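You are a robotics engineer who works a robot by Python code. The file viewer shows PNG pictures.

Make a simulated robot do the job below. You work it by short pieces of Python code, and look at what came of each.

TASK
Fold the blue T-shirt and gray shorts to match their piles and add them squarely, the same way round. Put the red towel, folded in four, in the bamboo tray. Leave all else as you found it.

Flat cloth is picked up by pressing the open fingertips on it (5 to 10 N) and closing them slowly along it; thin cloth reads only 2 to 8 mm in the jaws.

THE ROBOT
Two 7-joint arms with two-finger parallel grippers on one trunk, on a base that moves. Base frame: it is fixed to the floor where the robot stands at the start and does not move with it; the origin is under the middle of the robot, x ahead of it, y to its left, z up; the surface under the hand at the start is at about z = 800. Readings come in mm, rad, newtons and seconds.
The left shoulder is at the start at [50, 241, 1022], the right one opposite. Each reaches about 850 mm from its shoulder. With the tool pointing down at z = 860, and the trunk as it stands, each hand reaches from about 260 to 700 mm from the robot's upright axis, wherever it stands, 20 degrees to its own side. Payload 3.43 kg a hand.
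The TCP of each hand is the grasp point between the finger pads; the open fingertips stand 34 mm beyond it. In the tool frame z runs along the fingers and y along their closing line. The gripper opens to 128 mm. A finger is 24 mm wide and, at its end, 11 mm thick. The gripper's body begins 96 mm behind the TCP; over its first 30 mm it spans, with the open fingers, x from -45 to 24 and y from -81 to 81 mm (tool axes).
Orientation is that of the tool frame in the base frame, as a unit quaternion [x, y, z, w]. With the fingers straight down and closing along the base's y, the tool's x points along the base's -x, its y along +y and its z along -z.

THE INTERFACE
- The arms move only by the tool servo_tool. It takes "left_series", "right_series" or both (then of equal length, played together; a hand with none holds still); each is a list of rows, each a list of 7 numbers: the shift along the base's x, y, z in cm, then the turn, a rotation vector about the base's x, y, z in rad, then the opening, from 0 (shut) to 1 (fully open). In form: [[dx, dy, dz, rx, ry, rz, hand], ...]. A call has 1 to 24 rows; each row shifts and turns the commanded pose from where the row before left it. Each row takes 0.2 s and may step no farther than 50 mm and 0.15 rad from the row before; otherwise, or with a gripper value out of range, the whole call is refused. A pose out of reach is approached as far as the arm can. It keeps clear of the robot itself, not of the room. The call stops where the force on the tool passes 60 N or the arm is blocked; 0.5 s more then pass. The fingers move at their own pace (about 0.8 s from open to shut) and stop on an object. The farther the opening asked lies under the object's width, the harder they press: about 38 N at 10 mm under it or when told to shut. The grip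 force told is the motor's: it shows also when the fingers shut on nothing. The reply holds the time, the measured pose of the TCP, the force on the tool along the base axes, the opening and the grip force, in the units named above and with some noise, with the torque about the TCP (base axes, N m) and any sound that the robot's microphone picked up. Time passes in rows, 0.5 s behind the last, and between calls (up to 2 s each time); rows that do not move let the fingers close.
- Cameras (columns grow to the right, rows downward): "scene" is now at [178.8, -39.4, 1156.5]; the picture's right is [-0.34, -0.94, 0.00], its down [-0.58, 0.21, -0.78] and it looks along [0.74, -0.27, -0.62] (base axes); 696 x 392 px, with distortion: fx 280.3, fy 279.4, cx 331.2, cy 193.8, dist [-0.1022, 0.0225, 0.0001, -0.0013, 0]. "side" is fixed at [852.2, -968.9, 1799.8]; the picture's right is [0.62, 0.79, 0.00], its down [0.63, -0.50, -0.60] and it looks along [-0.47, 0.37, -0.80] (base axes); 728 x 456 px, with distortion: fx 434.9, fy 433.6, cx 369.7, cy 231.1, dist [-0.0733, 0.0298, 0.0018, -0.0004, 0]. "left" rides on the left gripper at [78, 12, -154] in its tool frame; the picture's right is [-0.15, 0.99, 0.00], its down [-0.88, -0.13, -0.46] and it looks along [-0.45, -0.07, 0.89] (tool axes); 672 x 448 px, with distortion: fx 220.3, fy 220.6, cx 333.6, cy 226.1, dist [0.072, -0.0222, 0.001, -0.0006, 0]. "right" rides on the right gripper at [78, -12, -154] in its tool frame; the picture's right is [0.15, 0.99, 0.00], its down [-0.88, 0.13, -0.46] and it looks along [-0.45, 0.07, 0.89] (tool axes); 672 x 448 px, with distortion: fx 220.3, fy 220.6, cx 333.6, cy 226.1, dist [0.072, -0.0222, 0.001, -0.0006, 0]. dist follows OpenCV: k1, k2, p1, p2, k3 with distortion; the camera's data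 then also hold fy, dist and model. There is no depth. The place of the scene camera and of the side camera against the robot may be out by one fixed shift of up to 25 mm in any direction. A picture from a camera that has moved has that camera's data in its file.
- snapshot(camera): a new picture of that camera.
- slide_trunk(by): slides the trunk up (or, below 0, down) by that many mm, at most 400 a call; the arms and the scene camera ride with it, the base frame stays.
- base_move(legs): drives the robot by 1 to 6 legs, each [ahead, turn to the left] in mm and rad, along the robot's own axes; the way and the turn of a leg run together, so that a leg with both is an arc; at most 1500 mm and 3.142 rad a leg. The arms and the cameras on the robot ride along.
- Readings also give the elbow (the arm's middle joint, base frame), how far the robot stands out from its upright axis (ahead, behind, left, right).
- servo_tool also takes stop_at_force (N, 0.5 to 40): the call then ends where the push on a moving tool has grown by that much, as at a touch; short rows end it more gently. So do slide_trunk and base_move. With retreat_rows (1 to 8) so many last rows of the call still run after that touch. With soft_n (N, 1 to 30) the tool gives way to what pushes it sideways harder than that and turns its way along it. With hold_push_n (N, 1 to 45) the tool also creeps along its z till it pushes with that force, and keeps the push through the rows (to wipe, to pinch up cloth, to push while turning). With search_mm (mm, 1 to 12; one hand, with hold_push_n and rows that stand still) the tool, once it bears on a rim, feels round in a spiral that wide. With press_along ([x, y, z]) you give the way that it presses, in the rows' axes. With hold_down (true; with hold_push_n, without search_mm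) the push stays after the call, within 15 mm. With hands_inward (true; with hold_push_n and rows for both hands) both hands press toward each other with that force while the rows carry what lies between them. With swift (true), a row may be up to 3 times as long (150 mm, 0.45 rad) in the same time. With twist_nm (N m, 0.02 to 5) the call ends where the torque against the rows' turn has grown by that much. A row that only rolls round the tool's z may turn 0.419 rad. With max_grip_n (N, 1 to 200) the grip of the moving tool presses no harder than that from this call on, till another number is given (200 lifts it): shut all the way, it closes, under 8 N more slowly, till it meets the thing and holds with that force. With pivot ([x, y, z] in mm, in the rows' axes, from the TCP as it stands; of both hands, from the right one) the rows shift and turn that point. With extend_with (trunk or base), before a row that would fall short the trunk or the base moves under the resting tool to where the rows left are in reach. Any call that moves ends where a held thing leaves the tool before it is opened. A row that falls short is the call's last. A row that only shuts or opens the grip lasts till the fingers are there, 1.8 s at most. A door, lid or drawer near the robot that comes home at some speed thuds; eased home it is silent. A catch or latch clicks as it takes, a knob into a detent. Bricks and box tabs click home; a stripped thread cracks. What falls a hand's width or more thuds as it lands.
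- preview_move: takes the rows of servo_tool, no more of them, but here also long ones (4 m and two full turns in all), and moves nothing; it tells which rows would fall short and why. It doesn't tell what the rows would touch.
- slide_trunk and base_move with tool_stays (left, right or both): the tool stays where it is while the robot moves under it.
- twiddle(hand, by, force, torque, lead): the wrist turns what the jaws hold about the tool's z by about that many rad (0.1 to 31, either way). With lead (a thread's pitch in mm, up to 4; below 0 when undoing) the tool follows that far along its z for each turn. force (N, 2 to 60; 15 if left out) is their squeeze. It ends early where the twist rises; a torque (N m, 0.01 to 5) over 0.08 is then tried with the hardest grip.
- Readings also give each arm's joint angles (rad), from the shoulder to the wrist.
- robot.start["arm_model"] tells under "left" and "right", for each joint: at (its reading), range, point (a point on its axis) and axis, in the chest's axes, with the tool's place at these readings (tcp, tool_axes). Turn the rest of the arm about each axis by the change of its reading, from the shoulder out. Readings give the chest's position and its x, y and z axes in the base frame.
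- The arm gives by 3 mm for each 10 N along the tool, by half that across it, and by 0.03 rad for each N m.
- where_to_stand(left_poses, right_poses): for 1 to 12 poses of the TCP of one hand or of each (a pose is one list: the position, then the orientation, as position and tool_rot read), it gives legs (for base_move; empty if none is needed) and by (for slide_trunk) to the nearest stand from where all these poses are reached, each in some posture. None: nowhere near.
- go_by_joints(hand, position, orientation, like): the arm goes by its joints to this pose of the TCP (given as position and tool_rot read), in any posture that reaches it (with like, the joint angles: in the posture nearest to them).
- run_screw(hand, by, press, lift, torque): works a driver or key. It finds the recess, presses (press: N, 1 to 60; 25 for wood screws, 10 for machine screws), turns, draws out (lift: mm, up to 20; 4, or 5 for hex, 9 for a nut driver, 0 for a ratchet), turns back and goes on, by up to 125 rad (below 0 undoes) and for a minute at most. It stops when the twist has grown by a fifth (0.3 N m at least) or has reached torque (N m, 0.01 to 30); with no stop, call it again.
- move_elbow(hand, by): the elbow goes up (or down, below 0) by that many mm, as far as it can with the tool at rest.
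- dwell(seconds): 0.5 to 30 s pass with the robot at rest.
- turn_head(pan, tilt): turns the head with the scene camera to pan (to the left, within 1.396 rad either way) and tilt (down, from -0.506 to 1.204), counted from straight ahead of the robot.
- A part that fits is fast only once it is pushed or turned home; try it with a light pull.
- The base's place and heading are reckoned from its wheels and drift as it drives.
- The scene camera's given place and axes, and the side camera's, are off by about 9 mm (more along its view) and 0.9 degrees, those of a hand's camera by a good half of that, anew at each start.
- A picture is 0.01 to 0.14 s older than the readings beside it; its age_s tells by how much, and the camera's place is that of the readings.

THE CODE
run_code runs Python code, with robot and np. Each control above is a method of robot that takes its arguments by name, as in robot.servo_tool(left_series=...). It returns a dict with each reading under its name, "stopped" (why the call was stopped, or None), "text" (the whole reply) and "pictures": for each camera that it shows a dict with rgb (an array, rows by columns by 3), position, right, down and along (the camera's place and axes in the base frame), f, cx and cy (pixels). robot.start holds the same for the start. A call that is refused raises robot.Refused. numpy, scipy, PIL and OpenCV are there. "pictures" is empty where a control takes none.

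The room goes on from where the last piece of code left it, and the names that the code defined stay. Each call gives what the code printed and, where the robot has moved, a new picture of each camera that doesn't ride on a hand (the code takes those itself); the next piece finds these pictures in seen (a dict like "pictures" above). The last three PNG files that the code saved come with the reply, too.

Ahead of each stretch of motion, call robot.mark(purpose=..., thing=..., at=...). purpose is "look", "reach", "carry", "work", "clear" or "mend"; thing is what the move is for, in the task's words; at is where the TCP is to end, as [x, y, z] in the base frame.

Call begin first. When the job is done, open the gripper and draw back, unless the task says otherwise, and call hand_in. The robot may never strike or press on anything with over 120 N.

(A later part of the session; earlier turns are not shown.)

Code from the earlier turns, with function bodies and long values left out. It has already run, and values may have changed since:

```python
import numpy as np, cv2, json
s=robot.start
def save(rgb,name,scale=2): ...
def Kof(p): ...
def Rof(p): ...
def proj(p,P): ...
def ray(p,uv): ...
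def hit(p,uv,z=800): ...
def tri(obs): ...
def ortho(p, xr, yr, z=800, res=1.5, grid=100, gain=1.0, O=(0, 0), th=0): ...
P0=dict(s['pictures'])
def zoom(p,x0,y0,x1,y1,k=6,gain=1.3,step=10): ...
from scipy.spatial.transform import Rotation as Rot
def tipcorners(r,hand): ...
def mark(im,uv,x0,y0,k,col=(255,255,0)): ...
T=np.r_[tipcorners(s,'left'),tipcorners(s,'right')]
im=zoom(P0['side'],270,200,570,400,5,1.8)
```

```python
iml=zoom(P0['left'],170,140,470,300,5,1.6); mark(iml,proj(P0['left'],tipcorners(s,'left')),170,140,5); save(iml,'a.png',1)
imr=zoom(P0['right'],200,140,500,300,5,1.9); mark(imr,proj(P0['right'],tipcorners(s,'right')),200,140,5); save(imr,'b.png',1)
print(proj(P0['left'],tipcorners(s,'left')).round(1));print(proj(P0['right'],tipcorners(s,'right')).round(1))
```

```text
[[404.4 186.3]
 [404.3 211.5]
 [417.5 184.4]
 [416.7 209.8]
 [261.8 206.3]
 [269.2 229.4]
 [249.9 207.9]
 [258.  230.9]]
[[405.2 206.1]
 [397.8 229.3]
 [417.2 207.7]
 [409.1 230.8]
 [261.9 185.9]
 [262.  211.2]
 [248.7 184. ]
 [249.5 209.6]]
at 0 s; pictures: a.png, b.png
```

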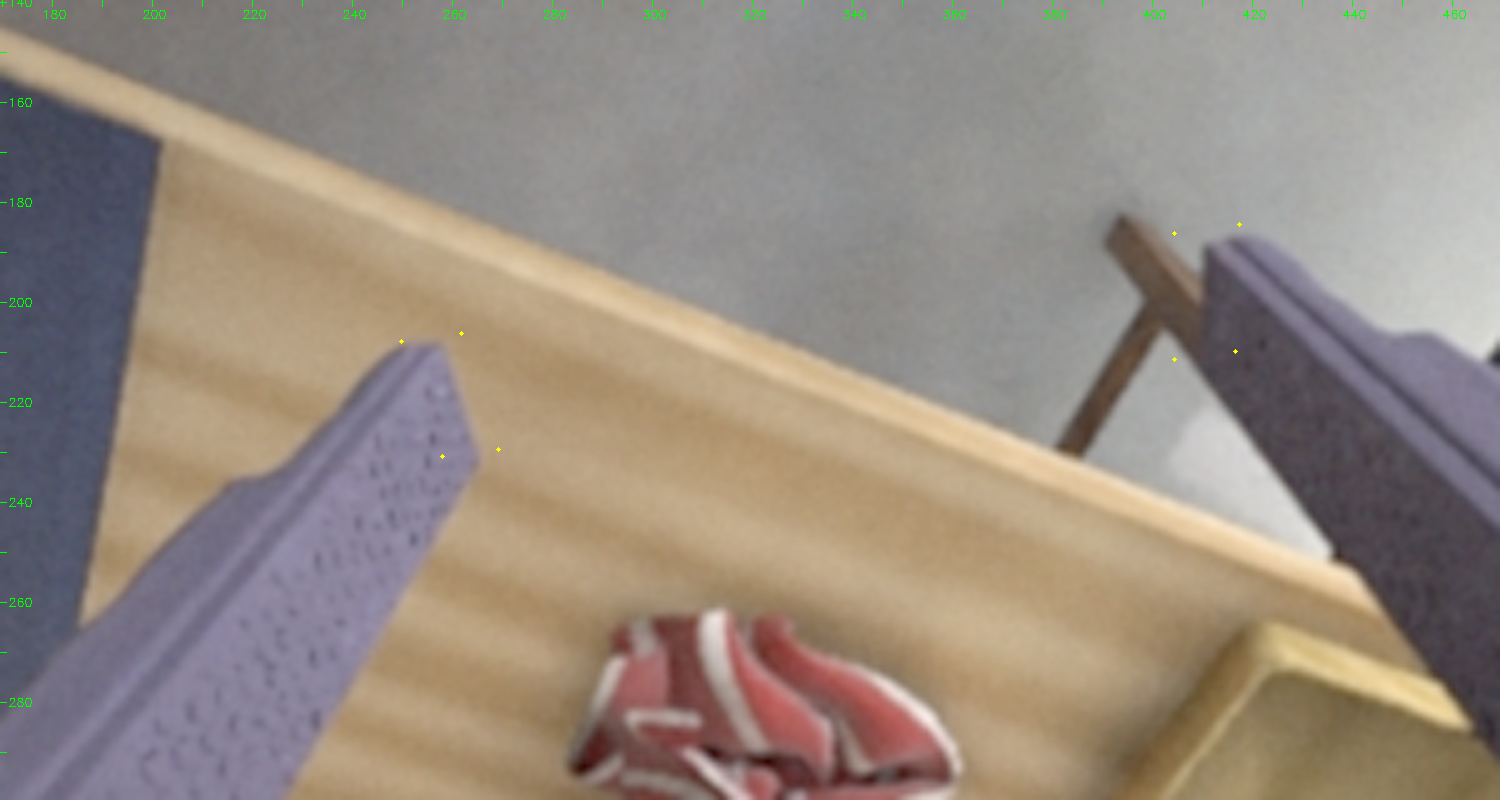

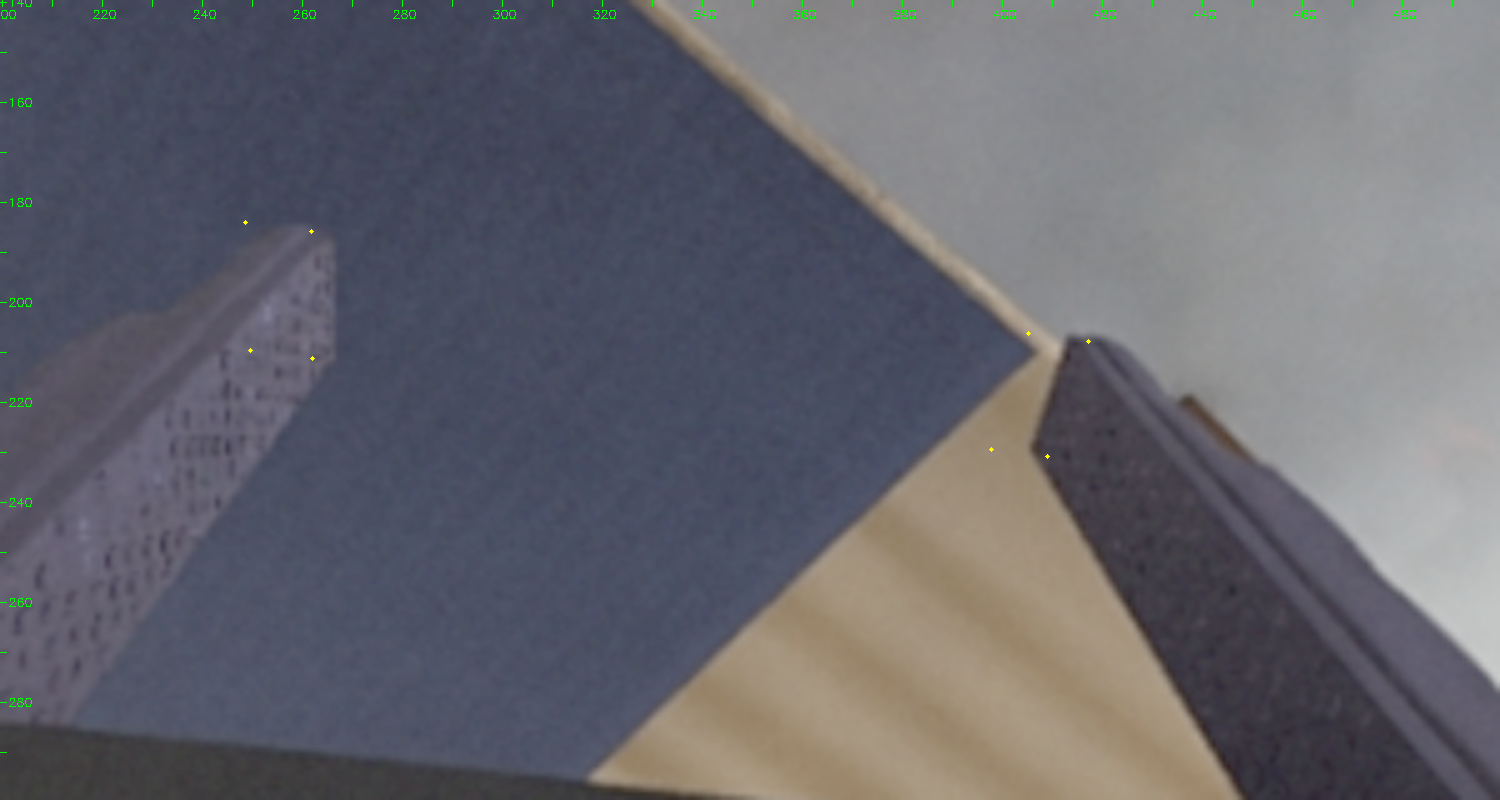

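```python
from scipy.optimize import least_squares
CAL={n:np.zeros(6) for n in('scene','side','left','right')}; CAL['shift']=np.zeros(3)
def cor(p,n,C=None):
    C=C or CAL
    q=dict(p);R0=Rof(p);c=C[n]
    q['position']=np.asarray(p['position'])+c[:3]@R0+(C['shift'] if n in('scene','side') else 0)
    R1=Rot.from_rotvec(c[3:]).as_matrix()@R0
    q['right'],q['down'],q['along']=R1
    return q
TL=tipcorners(s,'left');TR=tipcorners(s,'right')
known=[('scene',TL[0],(133.25,169.5)),('scene',TL[2],(121.5,170.25)),('scene',TL[1],(137.5,157.75)),
('scene',TL[4],(272.5,145.75)),('scene',TL[6],(282,144.5)),
('scene',TR[2],(461.5,184)),('scene',TR[3],(448.5,173.25)),('scene',TR[0],(466.5,182)),('scene',TR[4],(544,163.75)),('scene',TR[5],(529.5,155.75)),
('side',TL[6],(533.5,146.7)),('side',TL[7],(540,151)),('side',TR[6],(423.5,201.2)),('side',TR[7],(430.5,206)),
('left',TL[0],(410.1,188.2)),('left',TL[4],(258,207.8)),('left',TL[5],(265.3,231.7)),
('right',TR[0],(413,206.2)),('right',TR[1],(405.3,228.9)),('right',TR[4],(266,186.5)),('right',TR[5],(266.3,211))]
pts={'HL':[('scene',(384.75,244)),('side',(480.6,213.8)),('left',(201.8,167.7)),('right',(407.1,209.7))],
'AL':[('scene',(391.5,129.25)),('side',(529.1,349.3))],'SL':[('scene',(372.75,130)),('side',(545.5,338.3))],
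'AR':[('scene',(579.75,153)),('side',(318.9,377.3)),('right',(2,208))][:2],'SR':[('scene',(602,158.5)),('side',(297.7,371))],'HR':[('side',(310.3,231.2))]}
# lines: hem (HL-HR), left side (HL-AL), right side (HR-AR)
lines=[('HL','HR','right',(326,140)),('HL','HR','right',(168,0)),('HL','HR','left',(0,89)),('HL','HR','scene',(695,288.3)),('HL','AL','right',(317,294.5)),('HL','AL','left',(185,264.5)),('HR','AR','right',(40.5,0)),('HR','AR','right',(2,205)),('HR','AR','scene',(695.3,269))]
names=list(pts)
X0=np.array([hit(P0[pts[n][-1][0]],pts[n][-1][1])[0,:2] for n in names])
def unpack(x):
    C={n:x[6*i:6*i+6] for i,n in enumerate(('scene','side','left','right'))};C['shift']=x[24:27]
    return C,x[27],x[28],dict(zip(names,x[29:].reshape(-1,2)))
def resid(x):
    C,z,dw,XY=unpack(x);cam={n:cor(P0[n],n,C) for n in P0};r=[]
    for n,P,uv in known:
        r+=list((proj(cam[n],P)-uv)/1.5)
    for k,o in pts.items():
        for n,uv in o: r+=list((proj(cam[n],np.r_[XY[k],z])-uv)/0.6)
    for a,b,n,uv in lines:
        h=hit(cam[n],uv,z)[0,:2];d=XY[b]-XY[a];d/=np.linalg.norm(d);e=h-XY[a];r.append((d[0]*e[1]-d[1]*e[0])/2.5)
    for n in('scene','side'): r+=list(C[n][:3]/np.array([4,4,7]))+list(C[n][3:]/0.009)
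    for n in('left','right'): r+=list(C[n][:3]/np.array([2.5,2.5,4]))+list(C[n][3:]/0.005)
    r+=list(C['shift']/14);r.append((z-802)/5);r.append(dw)
    return np.array(r)
sol=least_squares(resid,np.r_[np.zeros(27),802,0,X0.ravel()],loss='soft_l1')
C,ZT,_,XY=unpack(sol.x);print({k:v.round(3) for k,v in C.items()},ZT,XY);print(resid(sol.x).round(1))
CAL.update(C)
d=XY['HL']-XY['HR'];print('hem',np.linalg.norm(d),np.arctan2(-d[0],d[1]))
print(np.linalg.norm(XY['AL']-XY['AR']),np.linalg.norm(XY['AL']-XY['HL']),np.linalg.norm(XY['AR']-XY['HR']))
cs=cor(P0['side'],'side');cc=cor(P0['scene'],'scene')
print(hit(cs,[(79,256.6)],ZT-2),hit(cc,[(58.5,189.75),(225,83.5),(350,109.75),(604.75,139.75)],ZT-2))
```

```text
{'scene': array([ 8.8000e-01,  4.7000e-01,  1.4577e+01,  6.0000e-03, -4.0000e-03,
        1.2000e-02]), 'side': array([-4.27e-01, -2.21e+00,  1.56e+00, -0.00e+00, -2.00e-03, -2.00e-03]), 'left': array([-6.5200e-01, -2.3960e+00,  1.1169e+01, -0.0000e+00, -2.0000e-03,
        7.0000e-03]), 'right': array([-2.897e+00, -3.460e-01,  2.992e+00,  1.000e-03,  1.000e-02,
        0.000e+00]), 'shift': array([-12.429,  -5.963, -17.294])} 801.3034117693459 {'HL': array([ 417.57615733, -227.89287575]), 'AL': array([ 773.34649307, -441.04127565]), 'SL': array([ 781.20862609, -387.87049411]), 'AR': array([ 517.29589794, -866.3784229 ]), 'SR': array([ 475.559521  , -896.83031078]), 'HR': array([ 162.17804887, -651.0341842 ])}
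[ 0.1 -0.1 -0.6  1.   0.5 -0.8 -0.5  0.   0.5 -0.3 -0.2  0.  -0.4 -0.4
  1.5  0.2 -0.6  0.2 -0.8 -0.5 -0.5  0.2 -0.1  0.5 -0.4 -0.5 -0.8  0.1
 -0.5 -0.5 -0.1 -0.3  0.3  0.  -0.5 -0.1 -0.6  0.5  0.5 -0.6  0.3  0.2
 -0.   0.4  0.1  0.4 -0.   0.1 -0.2 -0.2  0.8 -0.2  0.2 -0.2  0.5  0.7
  0.6  0.  -0.2 -1.2 -0.  -0.4 -0.4  0.2 -0.3 -0.1  0.1  0.1  0.1 -0.2
 -0.4  0.6 -0.8 -0.9 -0.1  0.6  0.3  0.2  0.1  2.1  0.7 -0.4  1.4 -0.1
 -0.6  0.2 -0.  -0.2 -0.3 -0.3 -1.   2.8 -0.  -0.4  1.5 -1.2 -0.1  0.7
  0.1  2.1  0.1 -0.9 -0.4 -1.2 -0.1 -0. ]
hem 494.2436248644565 -0.5430450588679292
496.46107208134146 414.7345803879358 415.30931590297985
[[ -168.41479973 -1204.68996827   799.30341177]] [[  757.42820218   334.15306721   799.30341177]
 [ 1347.543816     -32.54503102   799.30341177]
 [  937.54678316  -386.92083552   799.30341177]
 [  546.1052246  -1036.21523225   799.30341177]]
at 0 s; pictures: none, as the robot has not moved
```

```python
TO=np.array([294.5,-435.3]);TH=-0.5416
TOw,THw=TO.copy(),TH
def t2b(u,v,z=None,O=None,th=None):
    O=TO if O is None else O; th=TH if th is None else th
    c,s_=np.cos(th),np.sin(th);xy=[O[0]+c*u-s_*v,O[1]+s_*u+c*v]
    return np.array(xy if z is None else xy+[z])
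def b2t(P,O=None,th=None):
    O=TO if O is None else O; th=TH if th is None else th
    P=np.array(P,float);c,s_=np.cos(th),np.sin(th);d=P[...,:2]-O
    P[...,0]=c*d[...,0]+s_*d[...,1];P[...,1]=-s_*d[...,0]+c*d[...,1];return P
def tmap(p,n,ur=(-100,800),vr=(-950,950),z=801,res=1.3,gain=1.5,grid=100):
    O,th=(TOw,THw) if n=='side' else (TO,TH)
    return ortho(cor(p,n),ur,vr,z,res,grid,gain,O,th)
def thit(p,n,uv,z=801):
    O,th=(TOw,THw) if n=='side' else (TO,TH)
    return b2t(hit(cor(p,n),uv,z),O,th)
save(tmap(P0['side'],'side'),'a.png',1);save(tmap(P0['scene'],'scene'),'b.png',1)
print({k:b2t(v).round() for k,v in XY.items()}, b2t([0,0]), b2t([852,-969]))
print(b2t([[937.5,-386.9],[546.1,-1036.2]]))
for o in ([(289,121.5),(625.5,302)],):
    X,e=tri([(cc,o[0]),(cs,o[1])]);print(b2t(X),e)
im=zoom(P0['side'],540,170,728,400,5,1.7); save(im,'c.png',1)
```

```text
{'HL': array([ -1., 241.]), 'AL': array([413., 242.]), 'SL': array([393., 292.]), 'AR': array([ 413., -255.]), 'SR': array([ 393., -302.]), 'HR': array([  -2., -253.])} [-476.75310995  221.18501792] [ 752.8398105  -169.92398222]
[[ 526.02646223  372.94466216]
 [ 525.36081453 -385.20044724]]
[340.69537779 508.58599349 829.9180867 ] [array([-1.1, -0.8]), array([-1.4,  0.6])]
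at 0 s; pictures: a.png, b.png, c.png
```

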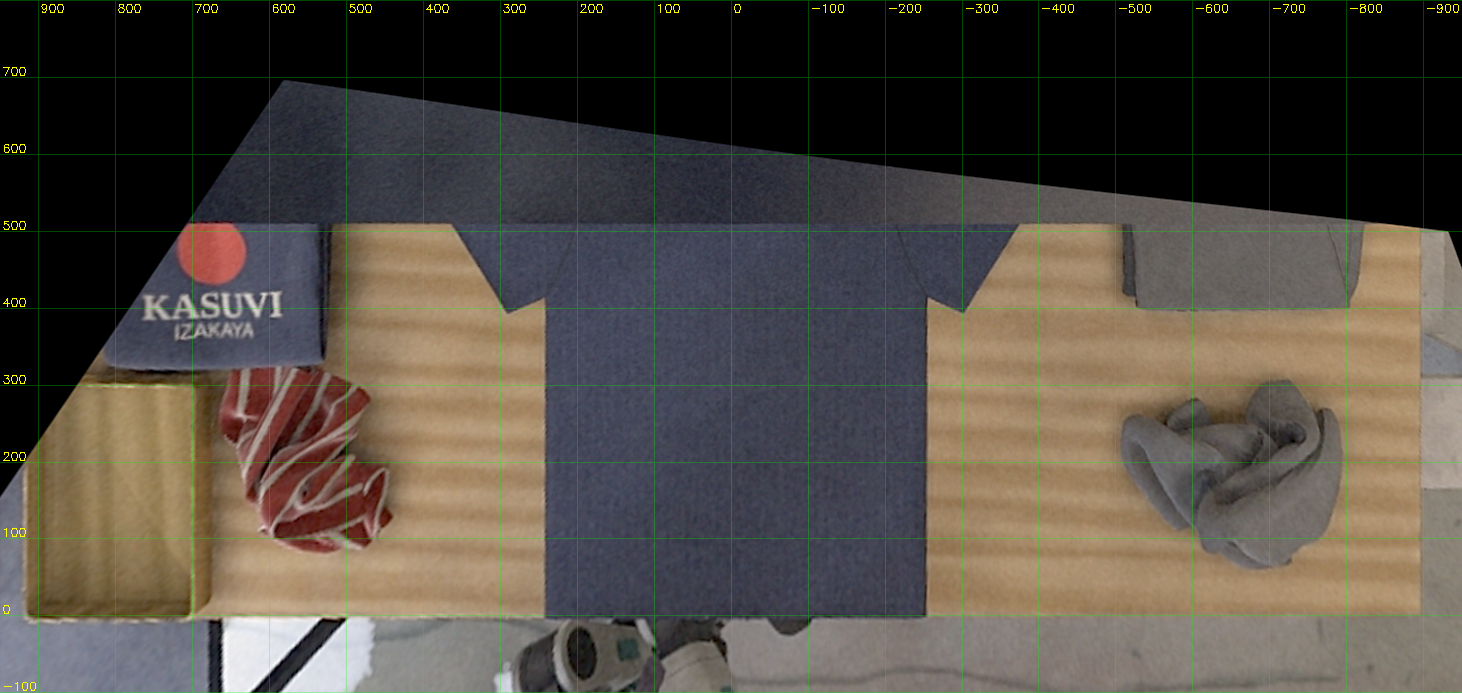

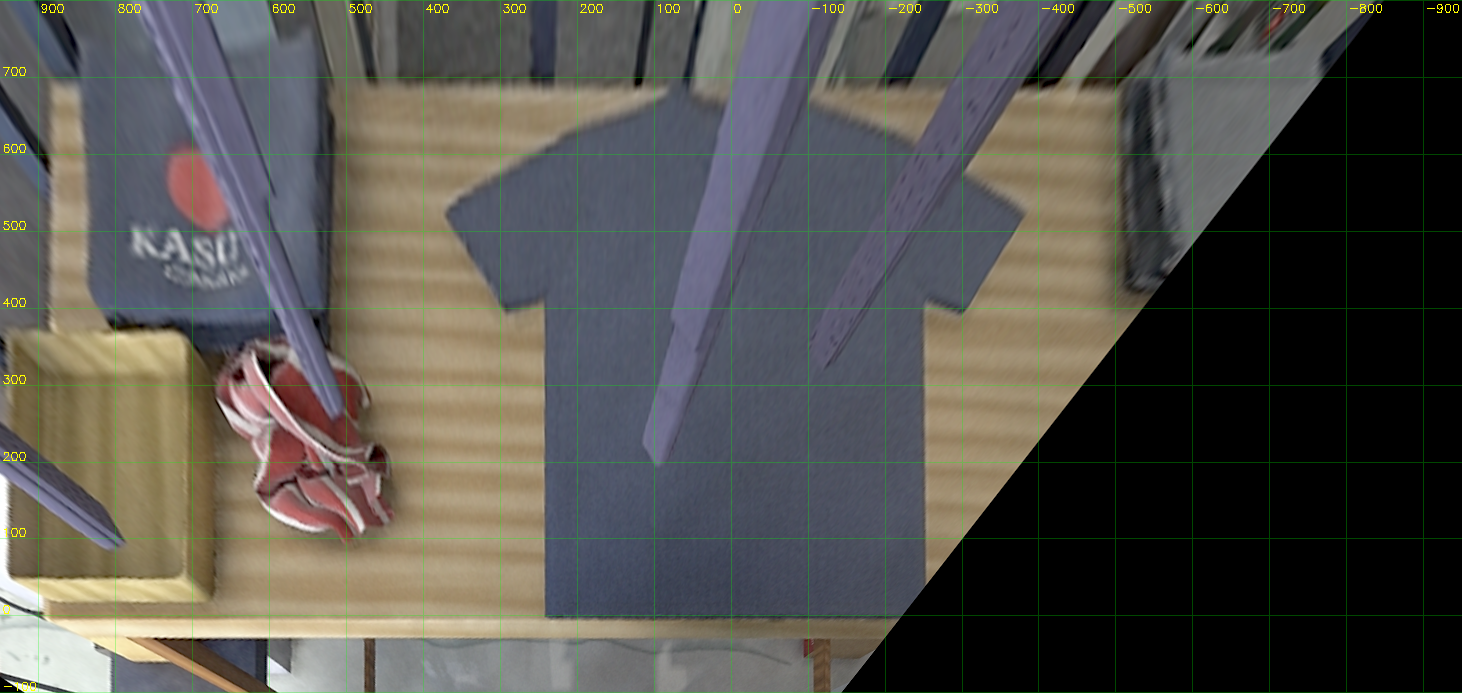

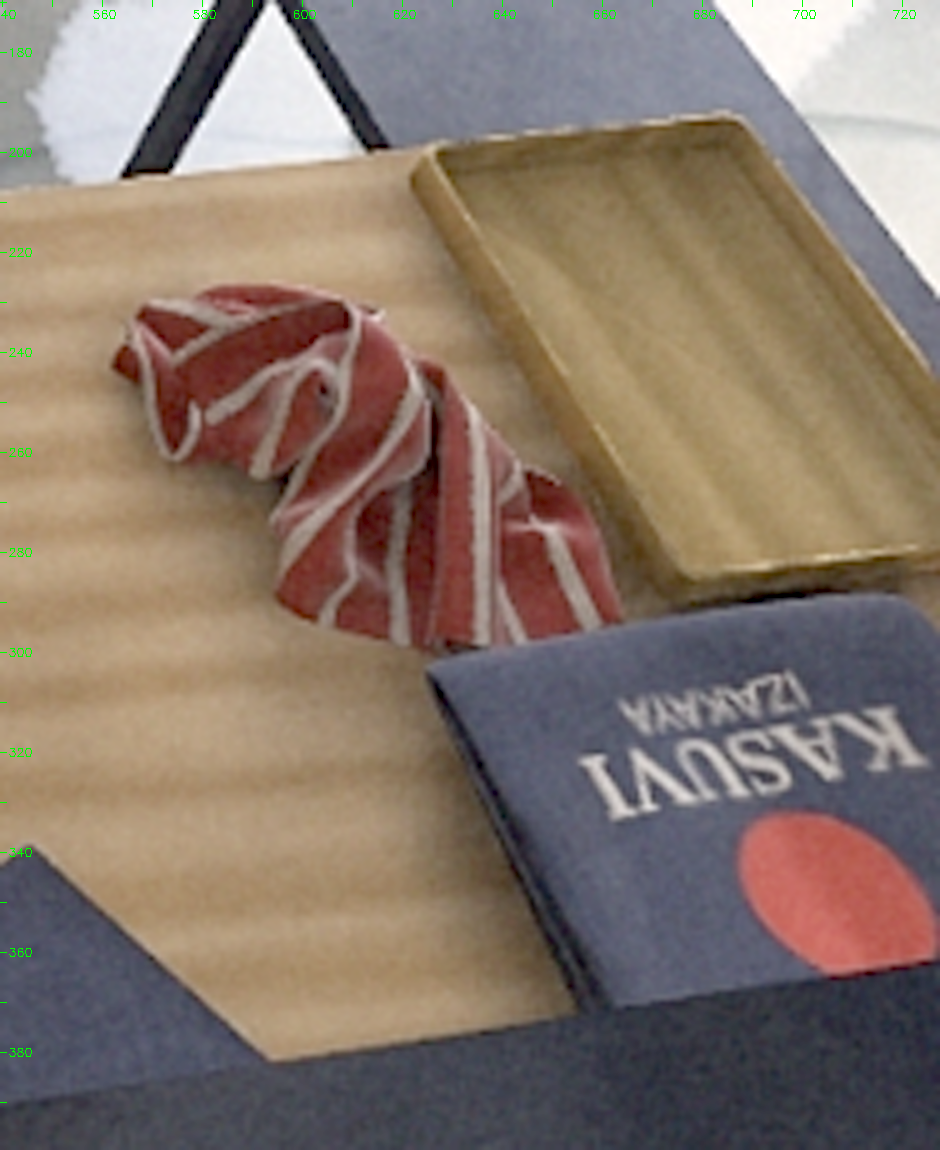

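```python
cl=cor(P0['left'],'left');cr=cor(P0['right'],'right')
im=zoom(P0['side'],340,0,560,240,5,2.0)
# draw robot axis and grid in the plane y=-120
for y,col in((-120,(255,255,0)),):
  for x in(-200,-100,0,100,200):
    for z in range(300,1101,100):
        uv=proj(cs,[x,y,z]);mark(im,uv,340,0,5,col)
        if x in(200,): cv2.putText(im,str(z),(int((uv[0]-340)*5)+4,int(uv[1]*5)),0,0.4,col,1)
save(im,'a.png',1)
save(zoom(P0['right'],360,0,672,330,4,2.0),'b.png',1)
print('feet',b2t(hit(cl,[(474,91),(531,123)],0)).round(),b2t(hit(cr,[(537,160),(573,202)],0)).round())
print('desk legs',b2t(hit(cs,[(497,131),(307,149),(175,138),(292,127),(63,152),(131,147)],0)).round())
save(zoom(P0['side'],500,0,728,240,5,1.6),'c.png',1)
```

```text
feet [[-468.  945.    0.]
 [-463. 1268.    0.]] [[-470.  948.    0.]
 [-471. 1287.    0.]]
desk legs [[-1246.   879.     0.]
 [-1229.  -303.     0.]
 [-1446. -1116.     0.]
 [-1445.  -389.     0.]
 [-1421. -1800.     0.]
 [-1402. -1379.     0.]]
at 0 s; pictures: a.png, b.png, c.png
```

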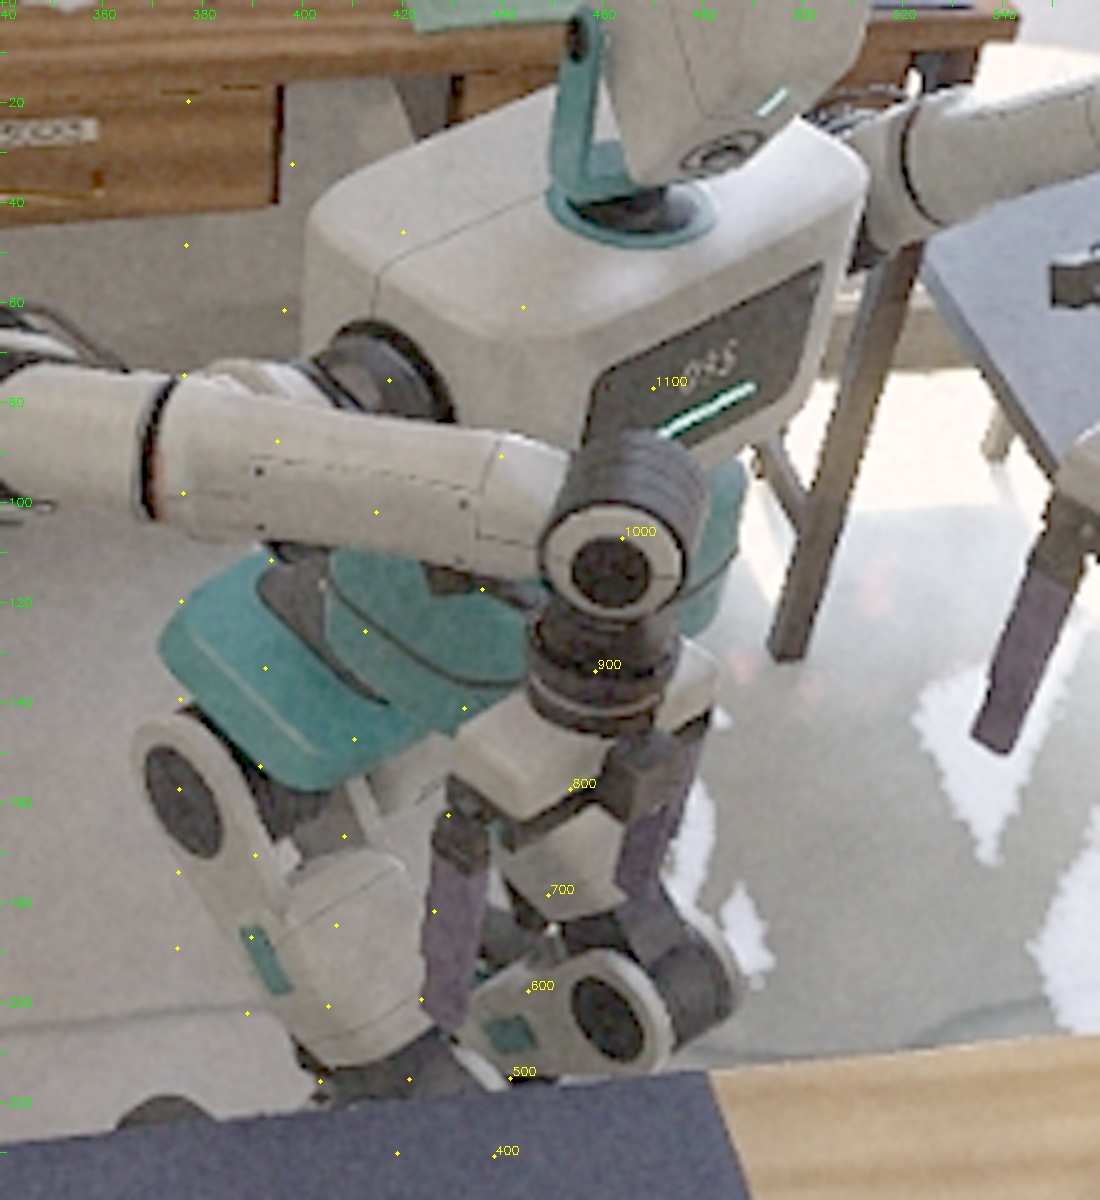

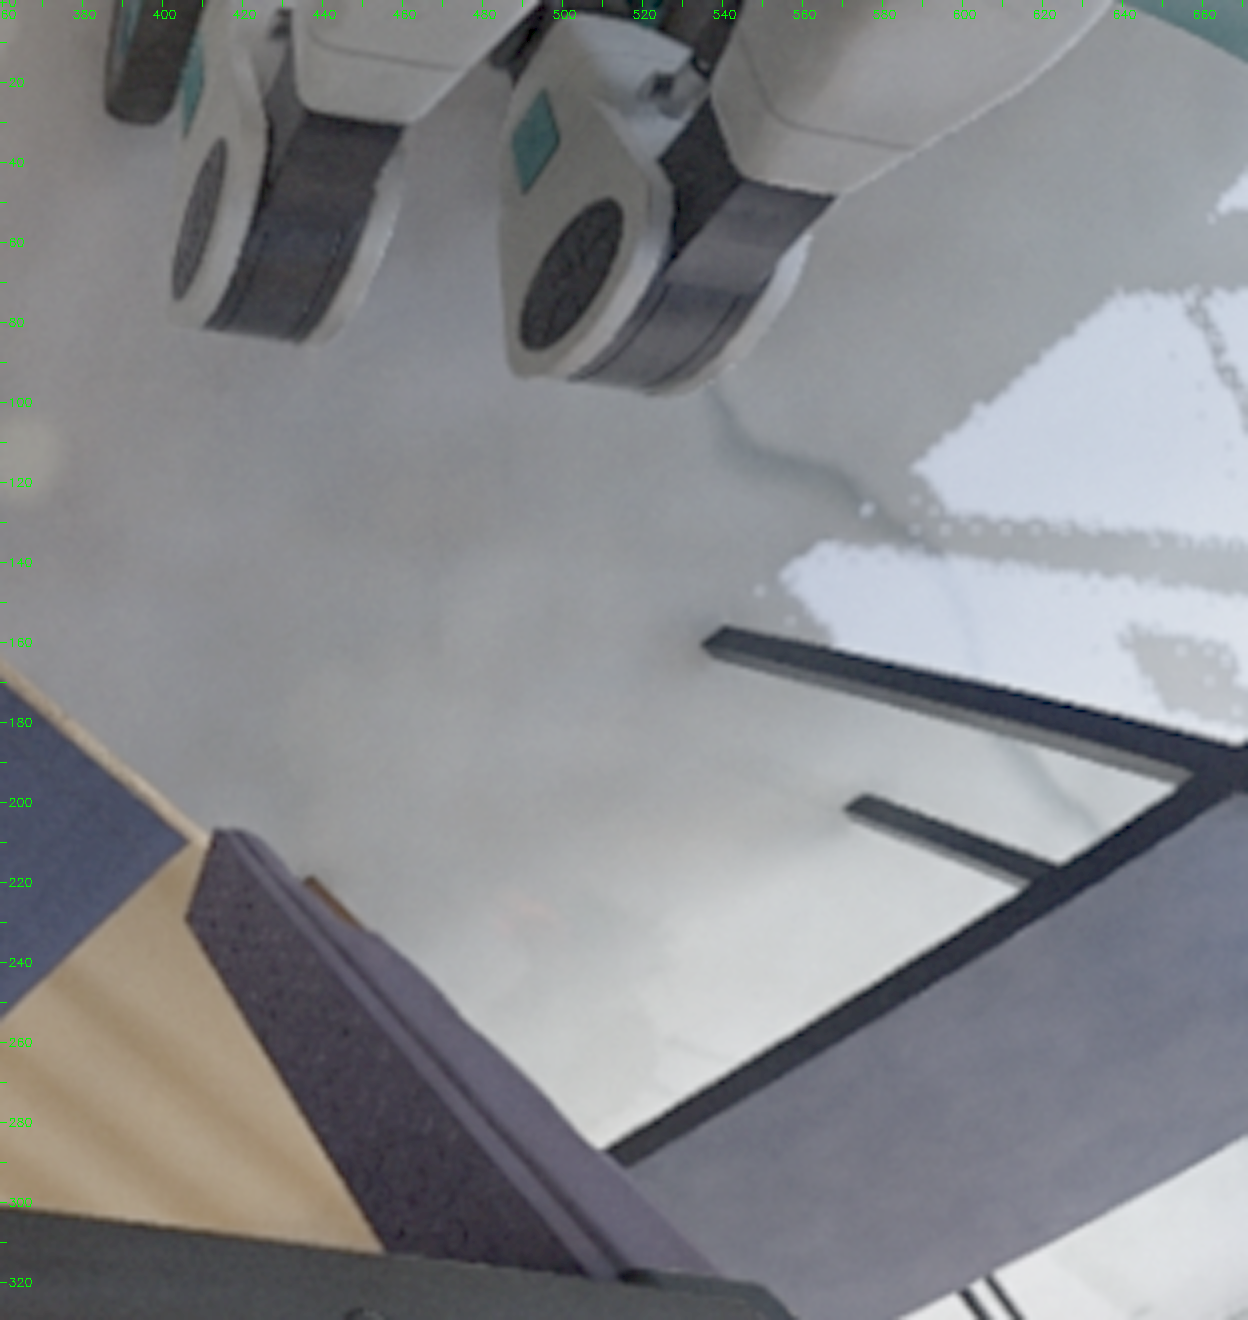

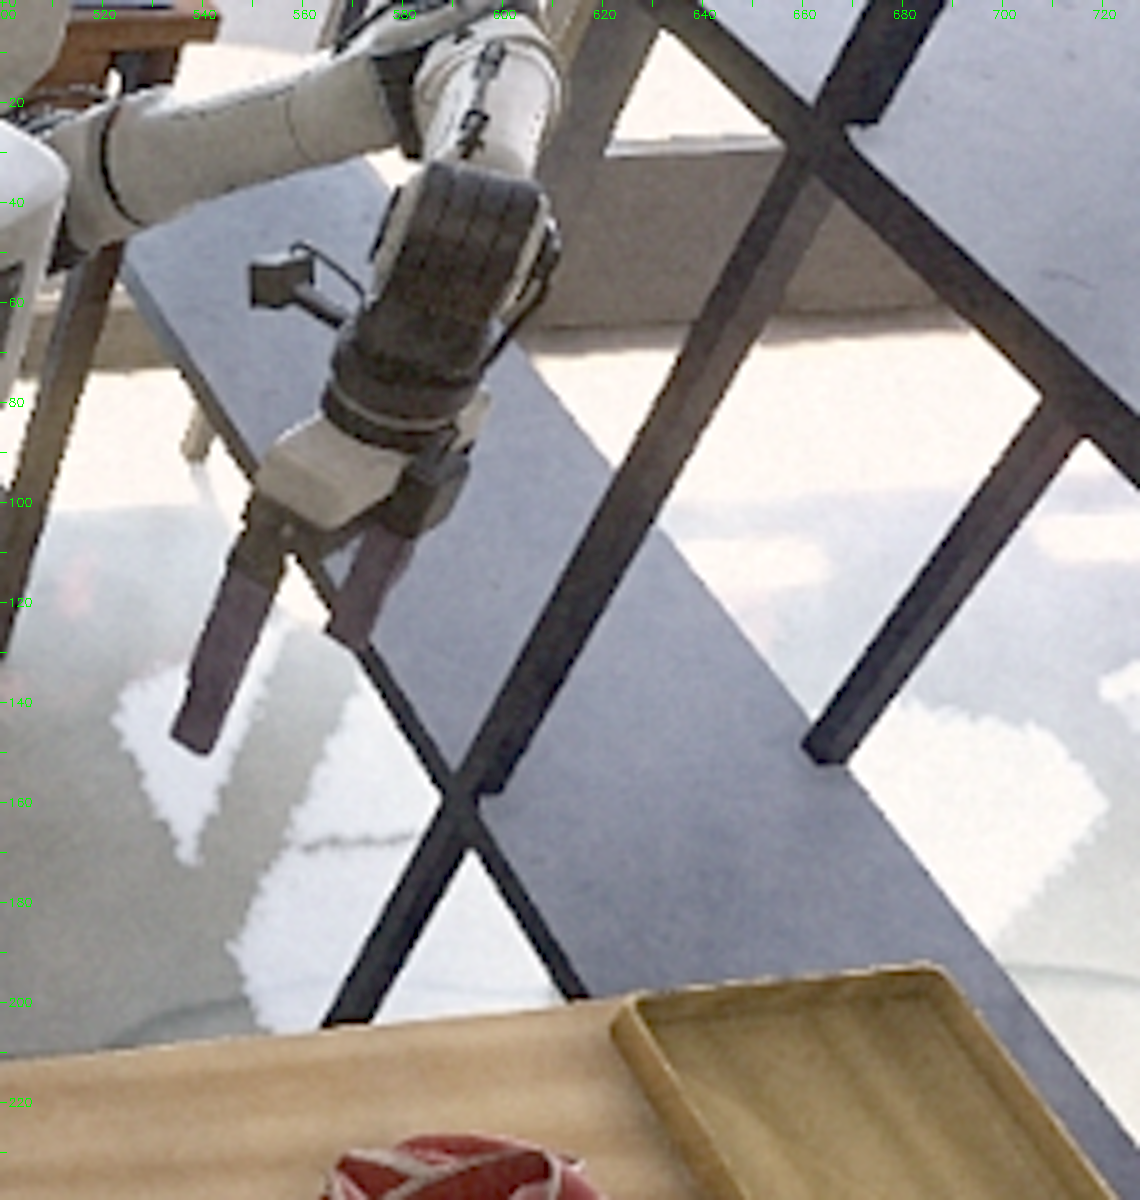

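```python
def hitplane(p,uv,n,d):
    r=ray(p,uv);o=np.asarray(p['position']);n=np.asarray(n,float)
    return o+r*((d-o@n)/(r@n))[:,None]
vn=np.r_[-np.sin(TH),np.cos(TH),0];un=np.r_[np.cos(TH),np.sin(TH),0]
print('rack',b2t(hitplane(cs,[(591,158),(591,163),(662,24),(662,33),(524,52),(728,90),(728,98)],vn,945+vn[:2]@TO)).round())
print('rack in scene',b2t(hitplane(cc,[(0,21),(0,35),(190,8),(213,95),(235,82),(150,118)],vn,945+vn[:2]@TO)).round())
print('left knee inner disc',tri([(cs,(460.7,203.3)),(cr,(502,68))]))
print('chest front pts', hitplane(cs,[(457,74),(503,52)],[1,0,0],150).round(), hitplane(cs,[(457,74),(503,52)],[1,0,0],130).round(),hitplane(cs,[(457,74),(503,52)],[1,0,0],170).round())
print('waist seam', hitplane(cs,[(405,117),(420,131),(440,136),(476,120),(487,109)],[0,0,1],800).round(),hitplane(cs,[(405,117),(420,131),(440,136),(476,120),(487,109)],[0,0,1],850).round())
# back rack in scene
for uu in(720,760): print(uu,b2t(hitplane(cc,[(393,94),(405,10),(300,4),(696,92),(600,75)],un,uu+un[:2]@TO)).round())
for zz in (1400,1500,1600,1700): print(zz,b2t(hit(cs,[(300,425),(700,366)],zz)).round())
AM=s['arm_model']
def fk(hand,q,full=False):
    m=AM[hand];Rm=np.eye(3);t=np.zeros(3);pts=[];axs=[]
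    for a,p,q0,qq in zip(m['axis'],m['point'],m['at'],q):
        a=np.array(a);a=a/np.linalg.norm(a);p=np.array(p)
        pts.append(Rm@p+t);axs.append(Rm@a)
        Ri=Rot.from_rotvec(a*(qq-q0)).as_matrix()
        t=Rm@(p-Ri@p)+t;Rm=Rm@Ri
    P=Rm@np.array(m['tcp'])+t;O=Rm@np.array(m['tool_axes']).T
    return (P,O,np.array(pts),np.array(axs)) if full else (P,O)
for h in('left','right'):
    P,O,pts,axs=fk(h,np.zeros(7),True);print(h,P.round(),O.round(2),pts.round(),axs.round(2))
```

```text
rack [[ -480.   945.   491.]
 [ -466.   945.   475.]
 [ -487.   945.  1092.]
 [ -467.   945.  1072.]
 [-1325.   945.   493.]
 [ -135.   945.  1085.]
 [ -119.   945.  1069.]]
rack in scene [[ 108.  945. 1088.]
 [  94.  945. 1068.]
 [ 662.  945. 1064.]
 [ 683.  945.  754.]
 [ 871.  945.  750.]
 [ 342.  945.  803.]]
left knee inner disc (array([138.05295016,  75.36787404, 368.32099717]), [array([-0.4,  0.2]), array([0.5, 0.4])])
chest front pts [[ 150. -116. 1082.]
 [ 150.   82. 1079.]] [[ 130.  -91. 1062.]
 [ 130.  112. 1059.]] [[ 170. -141. 1102.]
 [ 170.   51. 1100.]]
waist seam [[ -52. -109.  800.]
 [  36. -118.  800.]
 [  97.  -82.  800.]
 [ 114.   78.  800.]
 [  96.  157.  800.]] [[  -7. -153.  850.]
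 [  77. -162.  850.]
 [ 135. -127.  850.]
 [ 151.   25.  850.]
 [ 134.   99.  850.]]
720 [[ 720.  245.  797.]
 [ 720.  242. 1064.]
 [ 720.  577. 1070.]
 [ 720. -702.  910.]
 [ 720. -404.  935.]]
760 [[ 760.  244.  784.]
 [ 760.  241. 1062.]
 [ 760.  589. 1067.]
 [ 760. -740.  901.]
 [ 760. -430.  927.]]
1400 [[ 653. -228. 1400.]
 [ 653.  136. 1400.]]
1500 [[ 676. -216. 1500.]
 [ 676.   53. 1500.]]
1600 [[ 700. -204. 1600.]
 [ 700.  -30. 1600.]]
1700 [[ 723. -191. 1700.]
 [ 723. -113. 1700.]]
left [  50.  241. -846.] [[-1.  0.  0.]
 [ 0.  1.  0.]
 [-0.  0. -1.]] [[  50.  177.    0.]
 [  50.  241.    0.]
 [  50.  241.  -93.]
 [  70.  241. -310.]
 [  50.  241. -406.]
 [  50.  241. -610.]
 [  50.  241. -665.]] [[ 0. -1.  0.]
 [ 1.  0. -0.]
 [ 0. -0.  1.]
 [-0. -1.  0.]
 [ 0. -0.  1.]
 [-0. -1. -0.]
 [-0. -0.  1.]]
right [  50. -241. -846.] [[-1.  0. -0.]
 [ 0.  1.  0.]
 [ 0.  0. -1.]] [[  50. -177.    0.]
 [  50. -241.    0.]
 [  50. -241.  -93.]
 [  70. -241. -310.]
 [  50. -241. -406.]
 [  50. -241. -610.]
 [  50. -241. -665.]] [[ 0. -1.  0.]
 [-1.  0.  0.]
 [-0.  0. -1.]
 [-0. -1. -0.]
 [-0.  0. -1.]
 [-0. -1. -0.]
 [-0.  0. -1.]]
at 0 s; pictures: none, as the robot has not moved
```

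```python
from scipy.spatial.transform import Slerp
R0=np.diag([-1.,1,-1])
def Rz(a): return Rot.from_rotvec([0,0,a]).as_matrix()
def Ry(a): return Rot.from_rotvec([0,a,0]).as_matrix()
def Rx(a): return Rot.from_rotvec([a,0,0]).as_matrix()
D=np.deg2rad
def ori(yaw=0,tilt=0,roll=0,side=0):
    # table frame, degrees. fingers point toward azimuth yaw, leaning by tilt; side: lean about the azimuth axis; roll about tool z
    return Rz(D(yaw))@Rx(D(side))@Ry(-D(tilt))@R0@Rz(D(roll))
# fast fk from zero configuration
ZP={h:fk(h,np.zeros(7),True) for h in('left','right')}
def rodr(a,t):
    K=np.array([[0,-a[2],a[1]],[a[2],0,-a[0]],[-a[1],a[0],0]]);return np.eye(3)+np.sin(t)*K+(1-np.cos(t))*K@K
def fk2(h,q):
    P0_,O0,p0,a0=ZP[h];Rm=np.eye(3);t=np.zeros(3);pts=np.zeros((7,3));axs=np.zeros((7,3))
    for i in range(7):
        pts[i]=Rm@p0[i]+t;axs[i]=Rm@a0[i];Ri=rodr(a0[i],q[i]);t=Rm@(p0[i]-Ri@p0[i])+t;Rm=Rm@Ri
    return Rm@P0_+t,Rm@O0,pts,axs
LIM=np.array(AM['left']['range'])
def ik(h,P,O,q0,iters=60,pull=0.05):
    q=np.array(q0,float);mid=LIM.mean(1);hw=(LIM[:,1]-LIM[:,0])/2
    for it in range(iters):
        p,o,pts,axs=fk2(h,q)
        e=np.r_[(P-p)/300,Rot.from_matrix(O@o.T).as_rotvec()]
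        J=np.r_[np.cross(axs,p-pts).T/300,axs.T]
        Ji=J.T@np.linalg.inv(J@J.T+1e-3*np.eye(6))
        g=-((q-mid)/hw)**5*pull*(it<iters-15)
        dq=Ji@e+(np.eye(7)-Ji@J)@g
        m=np.abs(dq).max()
        if m>0.3:dq*=0.3/m
        q=np.clip(q+dq,LIM[:,0]+0.03,LIM[:,1]-0.03)
    p,o,pts,axs=fk2(h,q)
    return q,np.linalg.norm(P-p),np.linalg.norm(Rot.from_matrix(O@o.T).as_rotvec())
def spheres(h,q):
    p,o,pts,_=fk2(h,q);S=[]
    for t in np.linspace(0.25,1,5): S.append(np.r_[pts[1]+(pts[3]-pts[1])*t,48])
    for t in np.linspace(0.15,1,6): S.append(np.r_[pts[3]+(pts[5]-pts[3])*t,45])
    for loc,r in(((0,0,-185),45),((-10,45,-120),40),((-10,-45,-120),40),((78,0,-154),28),((0,0,-60),25),((0,0,0),20)): S.append(np.r_[p+o@np.array(loc),r])
    return np.array(S)
def bodyclear(S):
    c=S[2:,:3];r=S[2:,3]
    d1=np.linalg.norm(np.maximum(np.abs(c-[15,0,-100])-[95,120,170],0),axis=1)-30-r
    d2=np.linalg.norm(c-[90,0,200],axis=1)-115-r
    return min(d1.min(),d2.min())
def armclear(A,B): return (np.linalg.norm(A[:,None,:3]-B[None,:,:3],axis=2)-A[:,None,3]-B[None,:,3]).min()
def tochest(st,P,O):
    u,v,hd,zc=st;Rm=Rz(-D(hd));return Rm@(np.array(P,float)-[u,v,zc]),Rm@O
def tcp_from_tip(tip,O): return np.array(tip,float)-34*O[:,2]
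def evalpath(st,path,q0,verbose=True):
    q={h:np.array(q0[h]) for h in q0};out=[]
    for wp in path:
        S={};row=[]
        for h in wp:
            P,O=tochest(st,*wp[h]);q[h],ep,er=ik(h,P,O,q[h]);S[h]=spheres(h,q[h])
            el=Rz(D(st[2]))@S[h][4,:3]+[st[0],st[1],st[3]]
            row.append(f"{h[0]} e={ep:.0f}/{er:.2f} q={np.round(q[h],1)} el={el.round()} body={bodyclear(S[h]):.0f}")
        if len(S)==2: row.append(f"arms={armclear(S['left'],S['right']):.0f}")
        if verbose: print(' | '.join(row))
    return q
Q0={h:s[h+'_joint angles'] for h in('left','right')}
def W(tip,O): return (tcp_from_tip(tip,O),O)
for st in[(-240,-6,0,1022),(-240,-6,0,1100)]:
    print(st)
    path=[{'left':W((520,345,801),ori(5,42)),'right':W((22,220,801),ori(90,35))},
          {'left':W((520,134,1000),ori(-8,50)),'right':W((22,134,890),ori(90,35))},
          {'left':W((520,-80,810),ori(-22,52)),'right':W((22,45,810),ori(90,45))}]
    evalpath(st,path,Q0)
    path=[{'right':W((520,-357,801),ori(-5,42)),'left':W((22,-232,801),ori(-90,35))},
          {'right':W((520,-146,1000),ori(8,50)),'left':W((22,-146,890),ori(-90,35))},
          {'right':W((520,68,810),ori(22,52)),'left':W((22,-57,810),ori(-90,45))}]
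    evalpath(st,path,Q0)
r=robot.preview_move(left_series=[[0,5,0,0,0,0,1]]);print(r)
```

```text
(-240, -6, 0, 1022)
l e=0/0.00 q=[ 1.6  0.7 -1.8  1.1  1.3 -0.8  0.7] el=[  57.  424. 1035.] body=179 | r e=274/0.84 q=[-0.7  2.5  0.8  2.3 -0.9 -0.2 -3. ] el=[ -19. -412. 1222.] body=128 | arms=262
l e=0/0.00 q=[ 1.9  0.4 -1.6  1.2  1.2 -1.1  0.7] el=[  88.  347. 1103.] body=144 | r e=109/0.29 q=[-1.1  2.5  1.5  2.2 -1.4  0.8 -2.7] el=[  50. -407. 1137.] body=91 | arms=212
l e=0/0.00 q=[ 1.5  0.  -1.6  0.9  0.9 -0.8  0.8] el=[119. 220. 995.] body=96 | r e=5/0.02 q=[-1.   2.5  0.9  2.5 -1.9  0.3 -2.6] el=[  41. -410. 1150.] body=40 | arms=149
r e=44/0.07 q=[-1.1  2.5  0.7  1.1 -1.4  0.5 -2.4] el=[  53. -414. 1121.] body=165 | l e=0/0.00 q=[ 1.8 -0.  -1.7  1.9  1.4 -0.8  0.5] el=[ 115.  204. 1075.] body=40 | arms=119
r e=102/0.16 q=[-1.1  2.5  1.3  1.2 -1.8  1.  -2.4] el=[  52. -408. 1133.] body=161 | l e=0/0.00 q=[ 1.8  0.3 -1.5  2.2  1.7 -1.   0.4] el=[ 103.  298. 1103.] body=37 | arms=159
r e=325/0.51 q=[-1.1  2.5  1.   1.4 -2.3  0.6 -1.7] el=[  53. -409. 1128.] body=163 | l e=0/0.00 q=[ 1.5  0.8 -1.6  2.5  1.3 -0.8  0.2] el=[  48.  433. 1001.] body=37 | arms=282
(-240, -6, 0, 1100)
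l e=0/0.00 q=[ 1.5  0.7 -1.8  1.1  1.2 -0.7  0.7] el=[  62.  415. 1078.] body=175 | r e=285/0.63 q=[-1.1  2.5  1.2  2.3 -2.2  0.6 -2.1] el=[  52. -408. 1208.] body=135 | arms=270
l e=0/0.00 q=[ 1.7  0.5 -1.6  1.3  1.1 -1.   0.8] el=[  91.  361. 1143.] body=153 | r e=135/0.34 q=[-1.1  2.5  1.3  2.3 -1.7  0.7 -2.6] el=[  52. -408. 1211.] body=107 | arms=208
l e=0/0.00 q=[ 1.3 -0.  -1.6  0.8  0.8 -0.6  0.8] el=[ 111.  207. 1030.] body=87 | r e=62/0.15 q=[-1.1  2.5  0.8  2.4 -2.7  0.3 -2.1] el=[  53. -412. 1201.] body=68 | arms=131
r e=118/0.19 q=[-1.1  2.5  0.5  1.1 -1.5  0.3 -2.2] el=[  52. -416. 1197.] body=166 | l e=0/0.00 q=[ 1.6 -0.1 -1.8  1.9  1.2 -0.8  0.6] el=[ 118.  197. 1101.] body=40 | arms=171
r e=99/0.16 q=[-1.1  2.5  1.1  1.3 -1.8  0.8 -2.2] el=[  53. -409. 1208.] body=162 | l e=0/0.00 q=[ 1.7  0.3 -1.6  2.2  1.4 -0.9  0.5] el=[ 112.  294. 1140.] body=37 | arms=179
r e=369/0.58 q=[-1.1  2.5  0.9  1.5 -2.6  0.6 -1.3] el=[  53. -411. 1204.] body=163 | l e=0/0.00 q=[ 1.3  0.7 -1.8  2.4  1.  -0.7  0.2] el=[  44.  431. 1041.] body=37 | arms=315
{'stopped': None, 'text': 'every row is in reach', 'every row is in reach': '', 'pictures': {}}
at 0 s; pictures: scene, side
```

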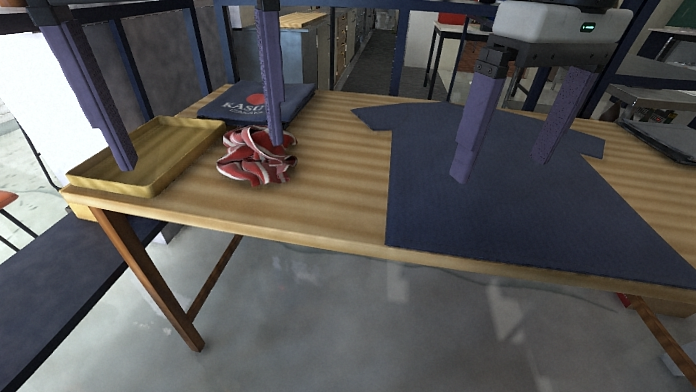

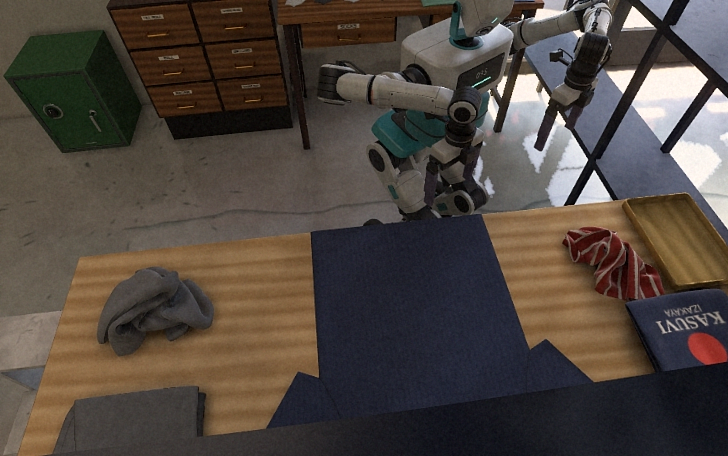

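```python
for name,a,b in[('K',(227,107),(723,321)),('disc left',(245.5,99),(727,351)),('IZ I',(229.5,110),(699,309)),('near right',(288.5,121),(625.5,303))]:
    X,e=tri([(cc,a),(cs,b)]);print(name,b2t(X).round(1),e)
a=tmap(P0['side'],'side',(280,740),(440,900),z=830,res=0.7,grid=50,gain=1.7);b=tmap(P0['scene'],'scene',(280,740),(440,900),z=830,res=0.7,grid=50,gain=1.7)
save(np.hstack([a,b]),'a.png',1)
a=tmap(P0['side'],'side',(280,740),(-900,-440),z=828,res=0.7,grid=50,gain=1.7);b=tmap(P0['scene'],'scene',(280,740),(-900,-440),z=828,res=0.7,grid=50,gain=1.7)
save(np.hstack([a,b]),'b.png',1)
```

```text
K [422.3 731.9 822.9] [array([-1.6, -1.3]), array([-2.3,  1.2])]
disc left [492.4 701.6 821.3] [array([-0.4, -0.3]), array([-0.6,  0.3])]
IZ I [382.6 695.4 827.1] [array([0.3, 0.3]), array([ 0.5, -0.2])]
near right [342.7 509.4 829.4] [array([-0.7, -0.5]), array([-0.8,  0.4])]
at 0 s; pictures: a.png, b.png
```

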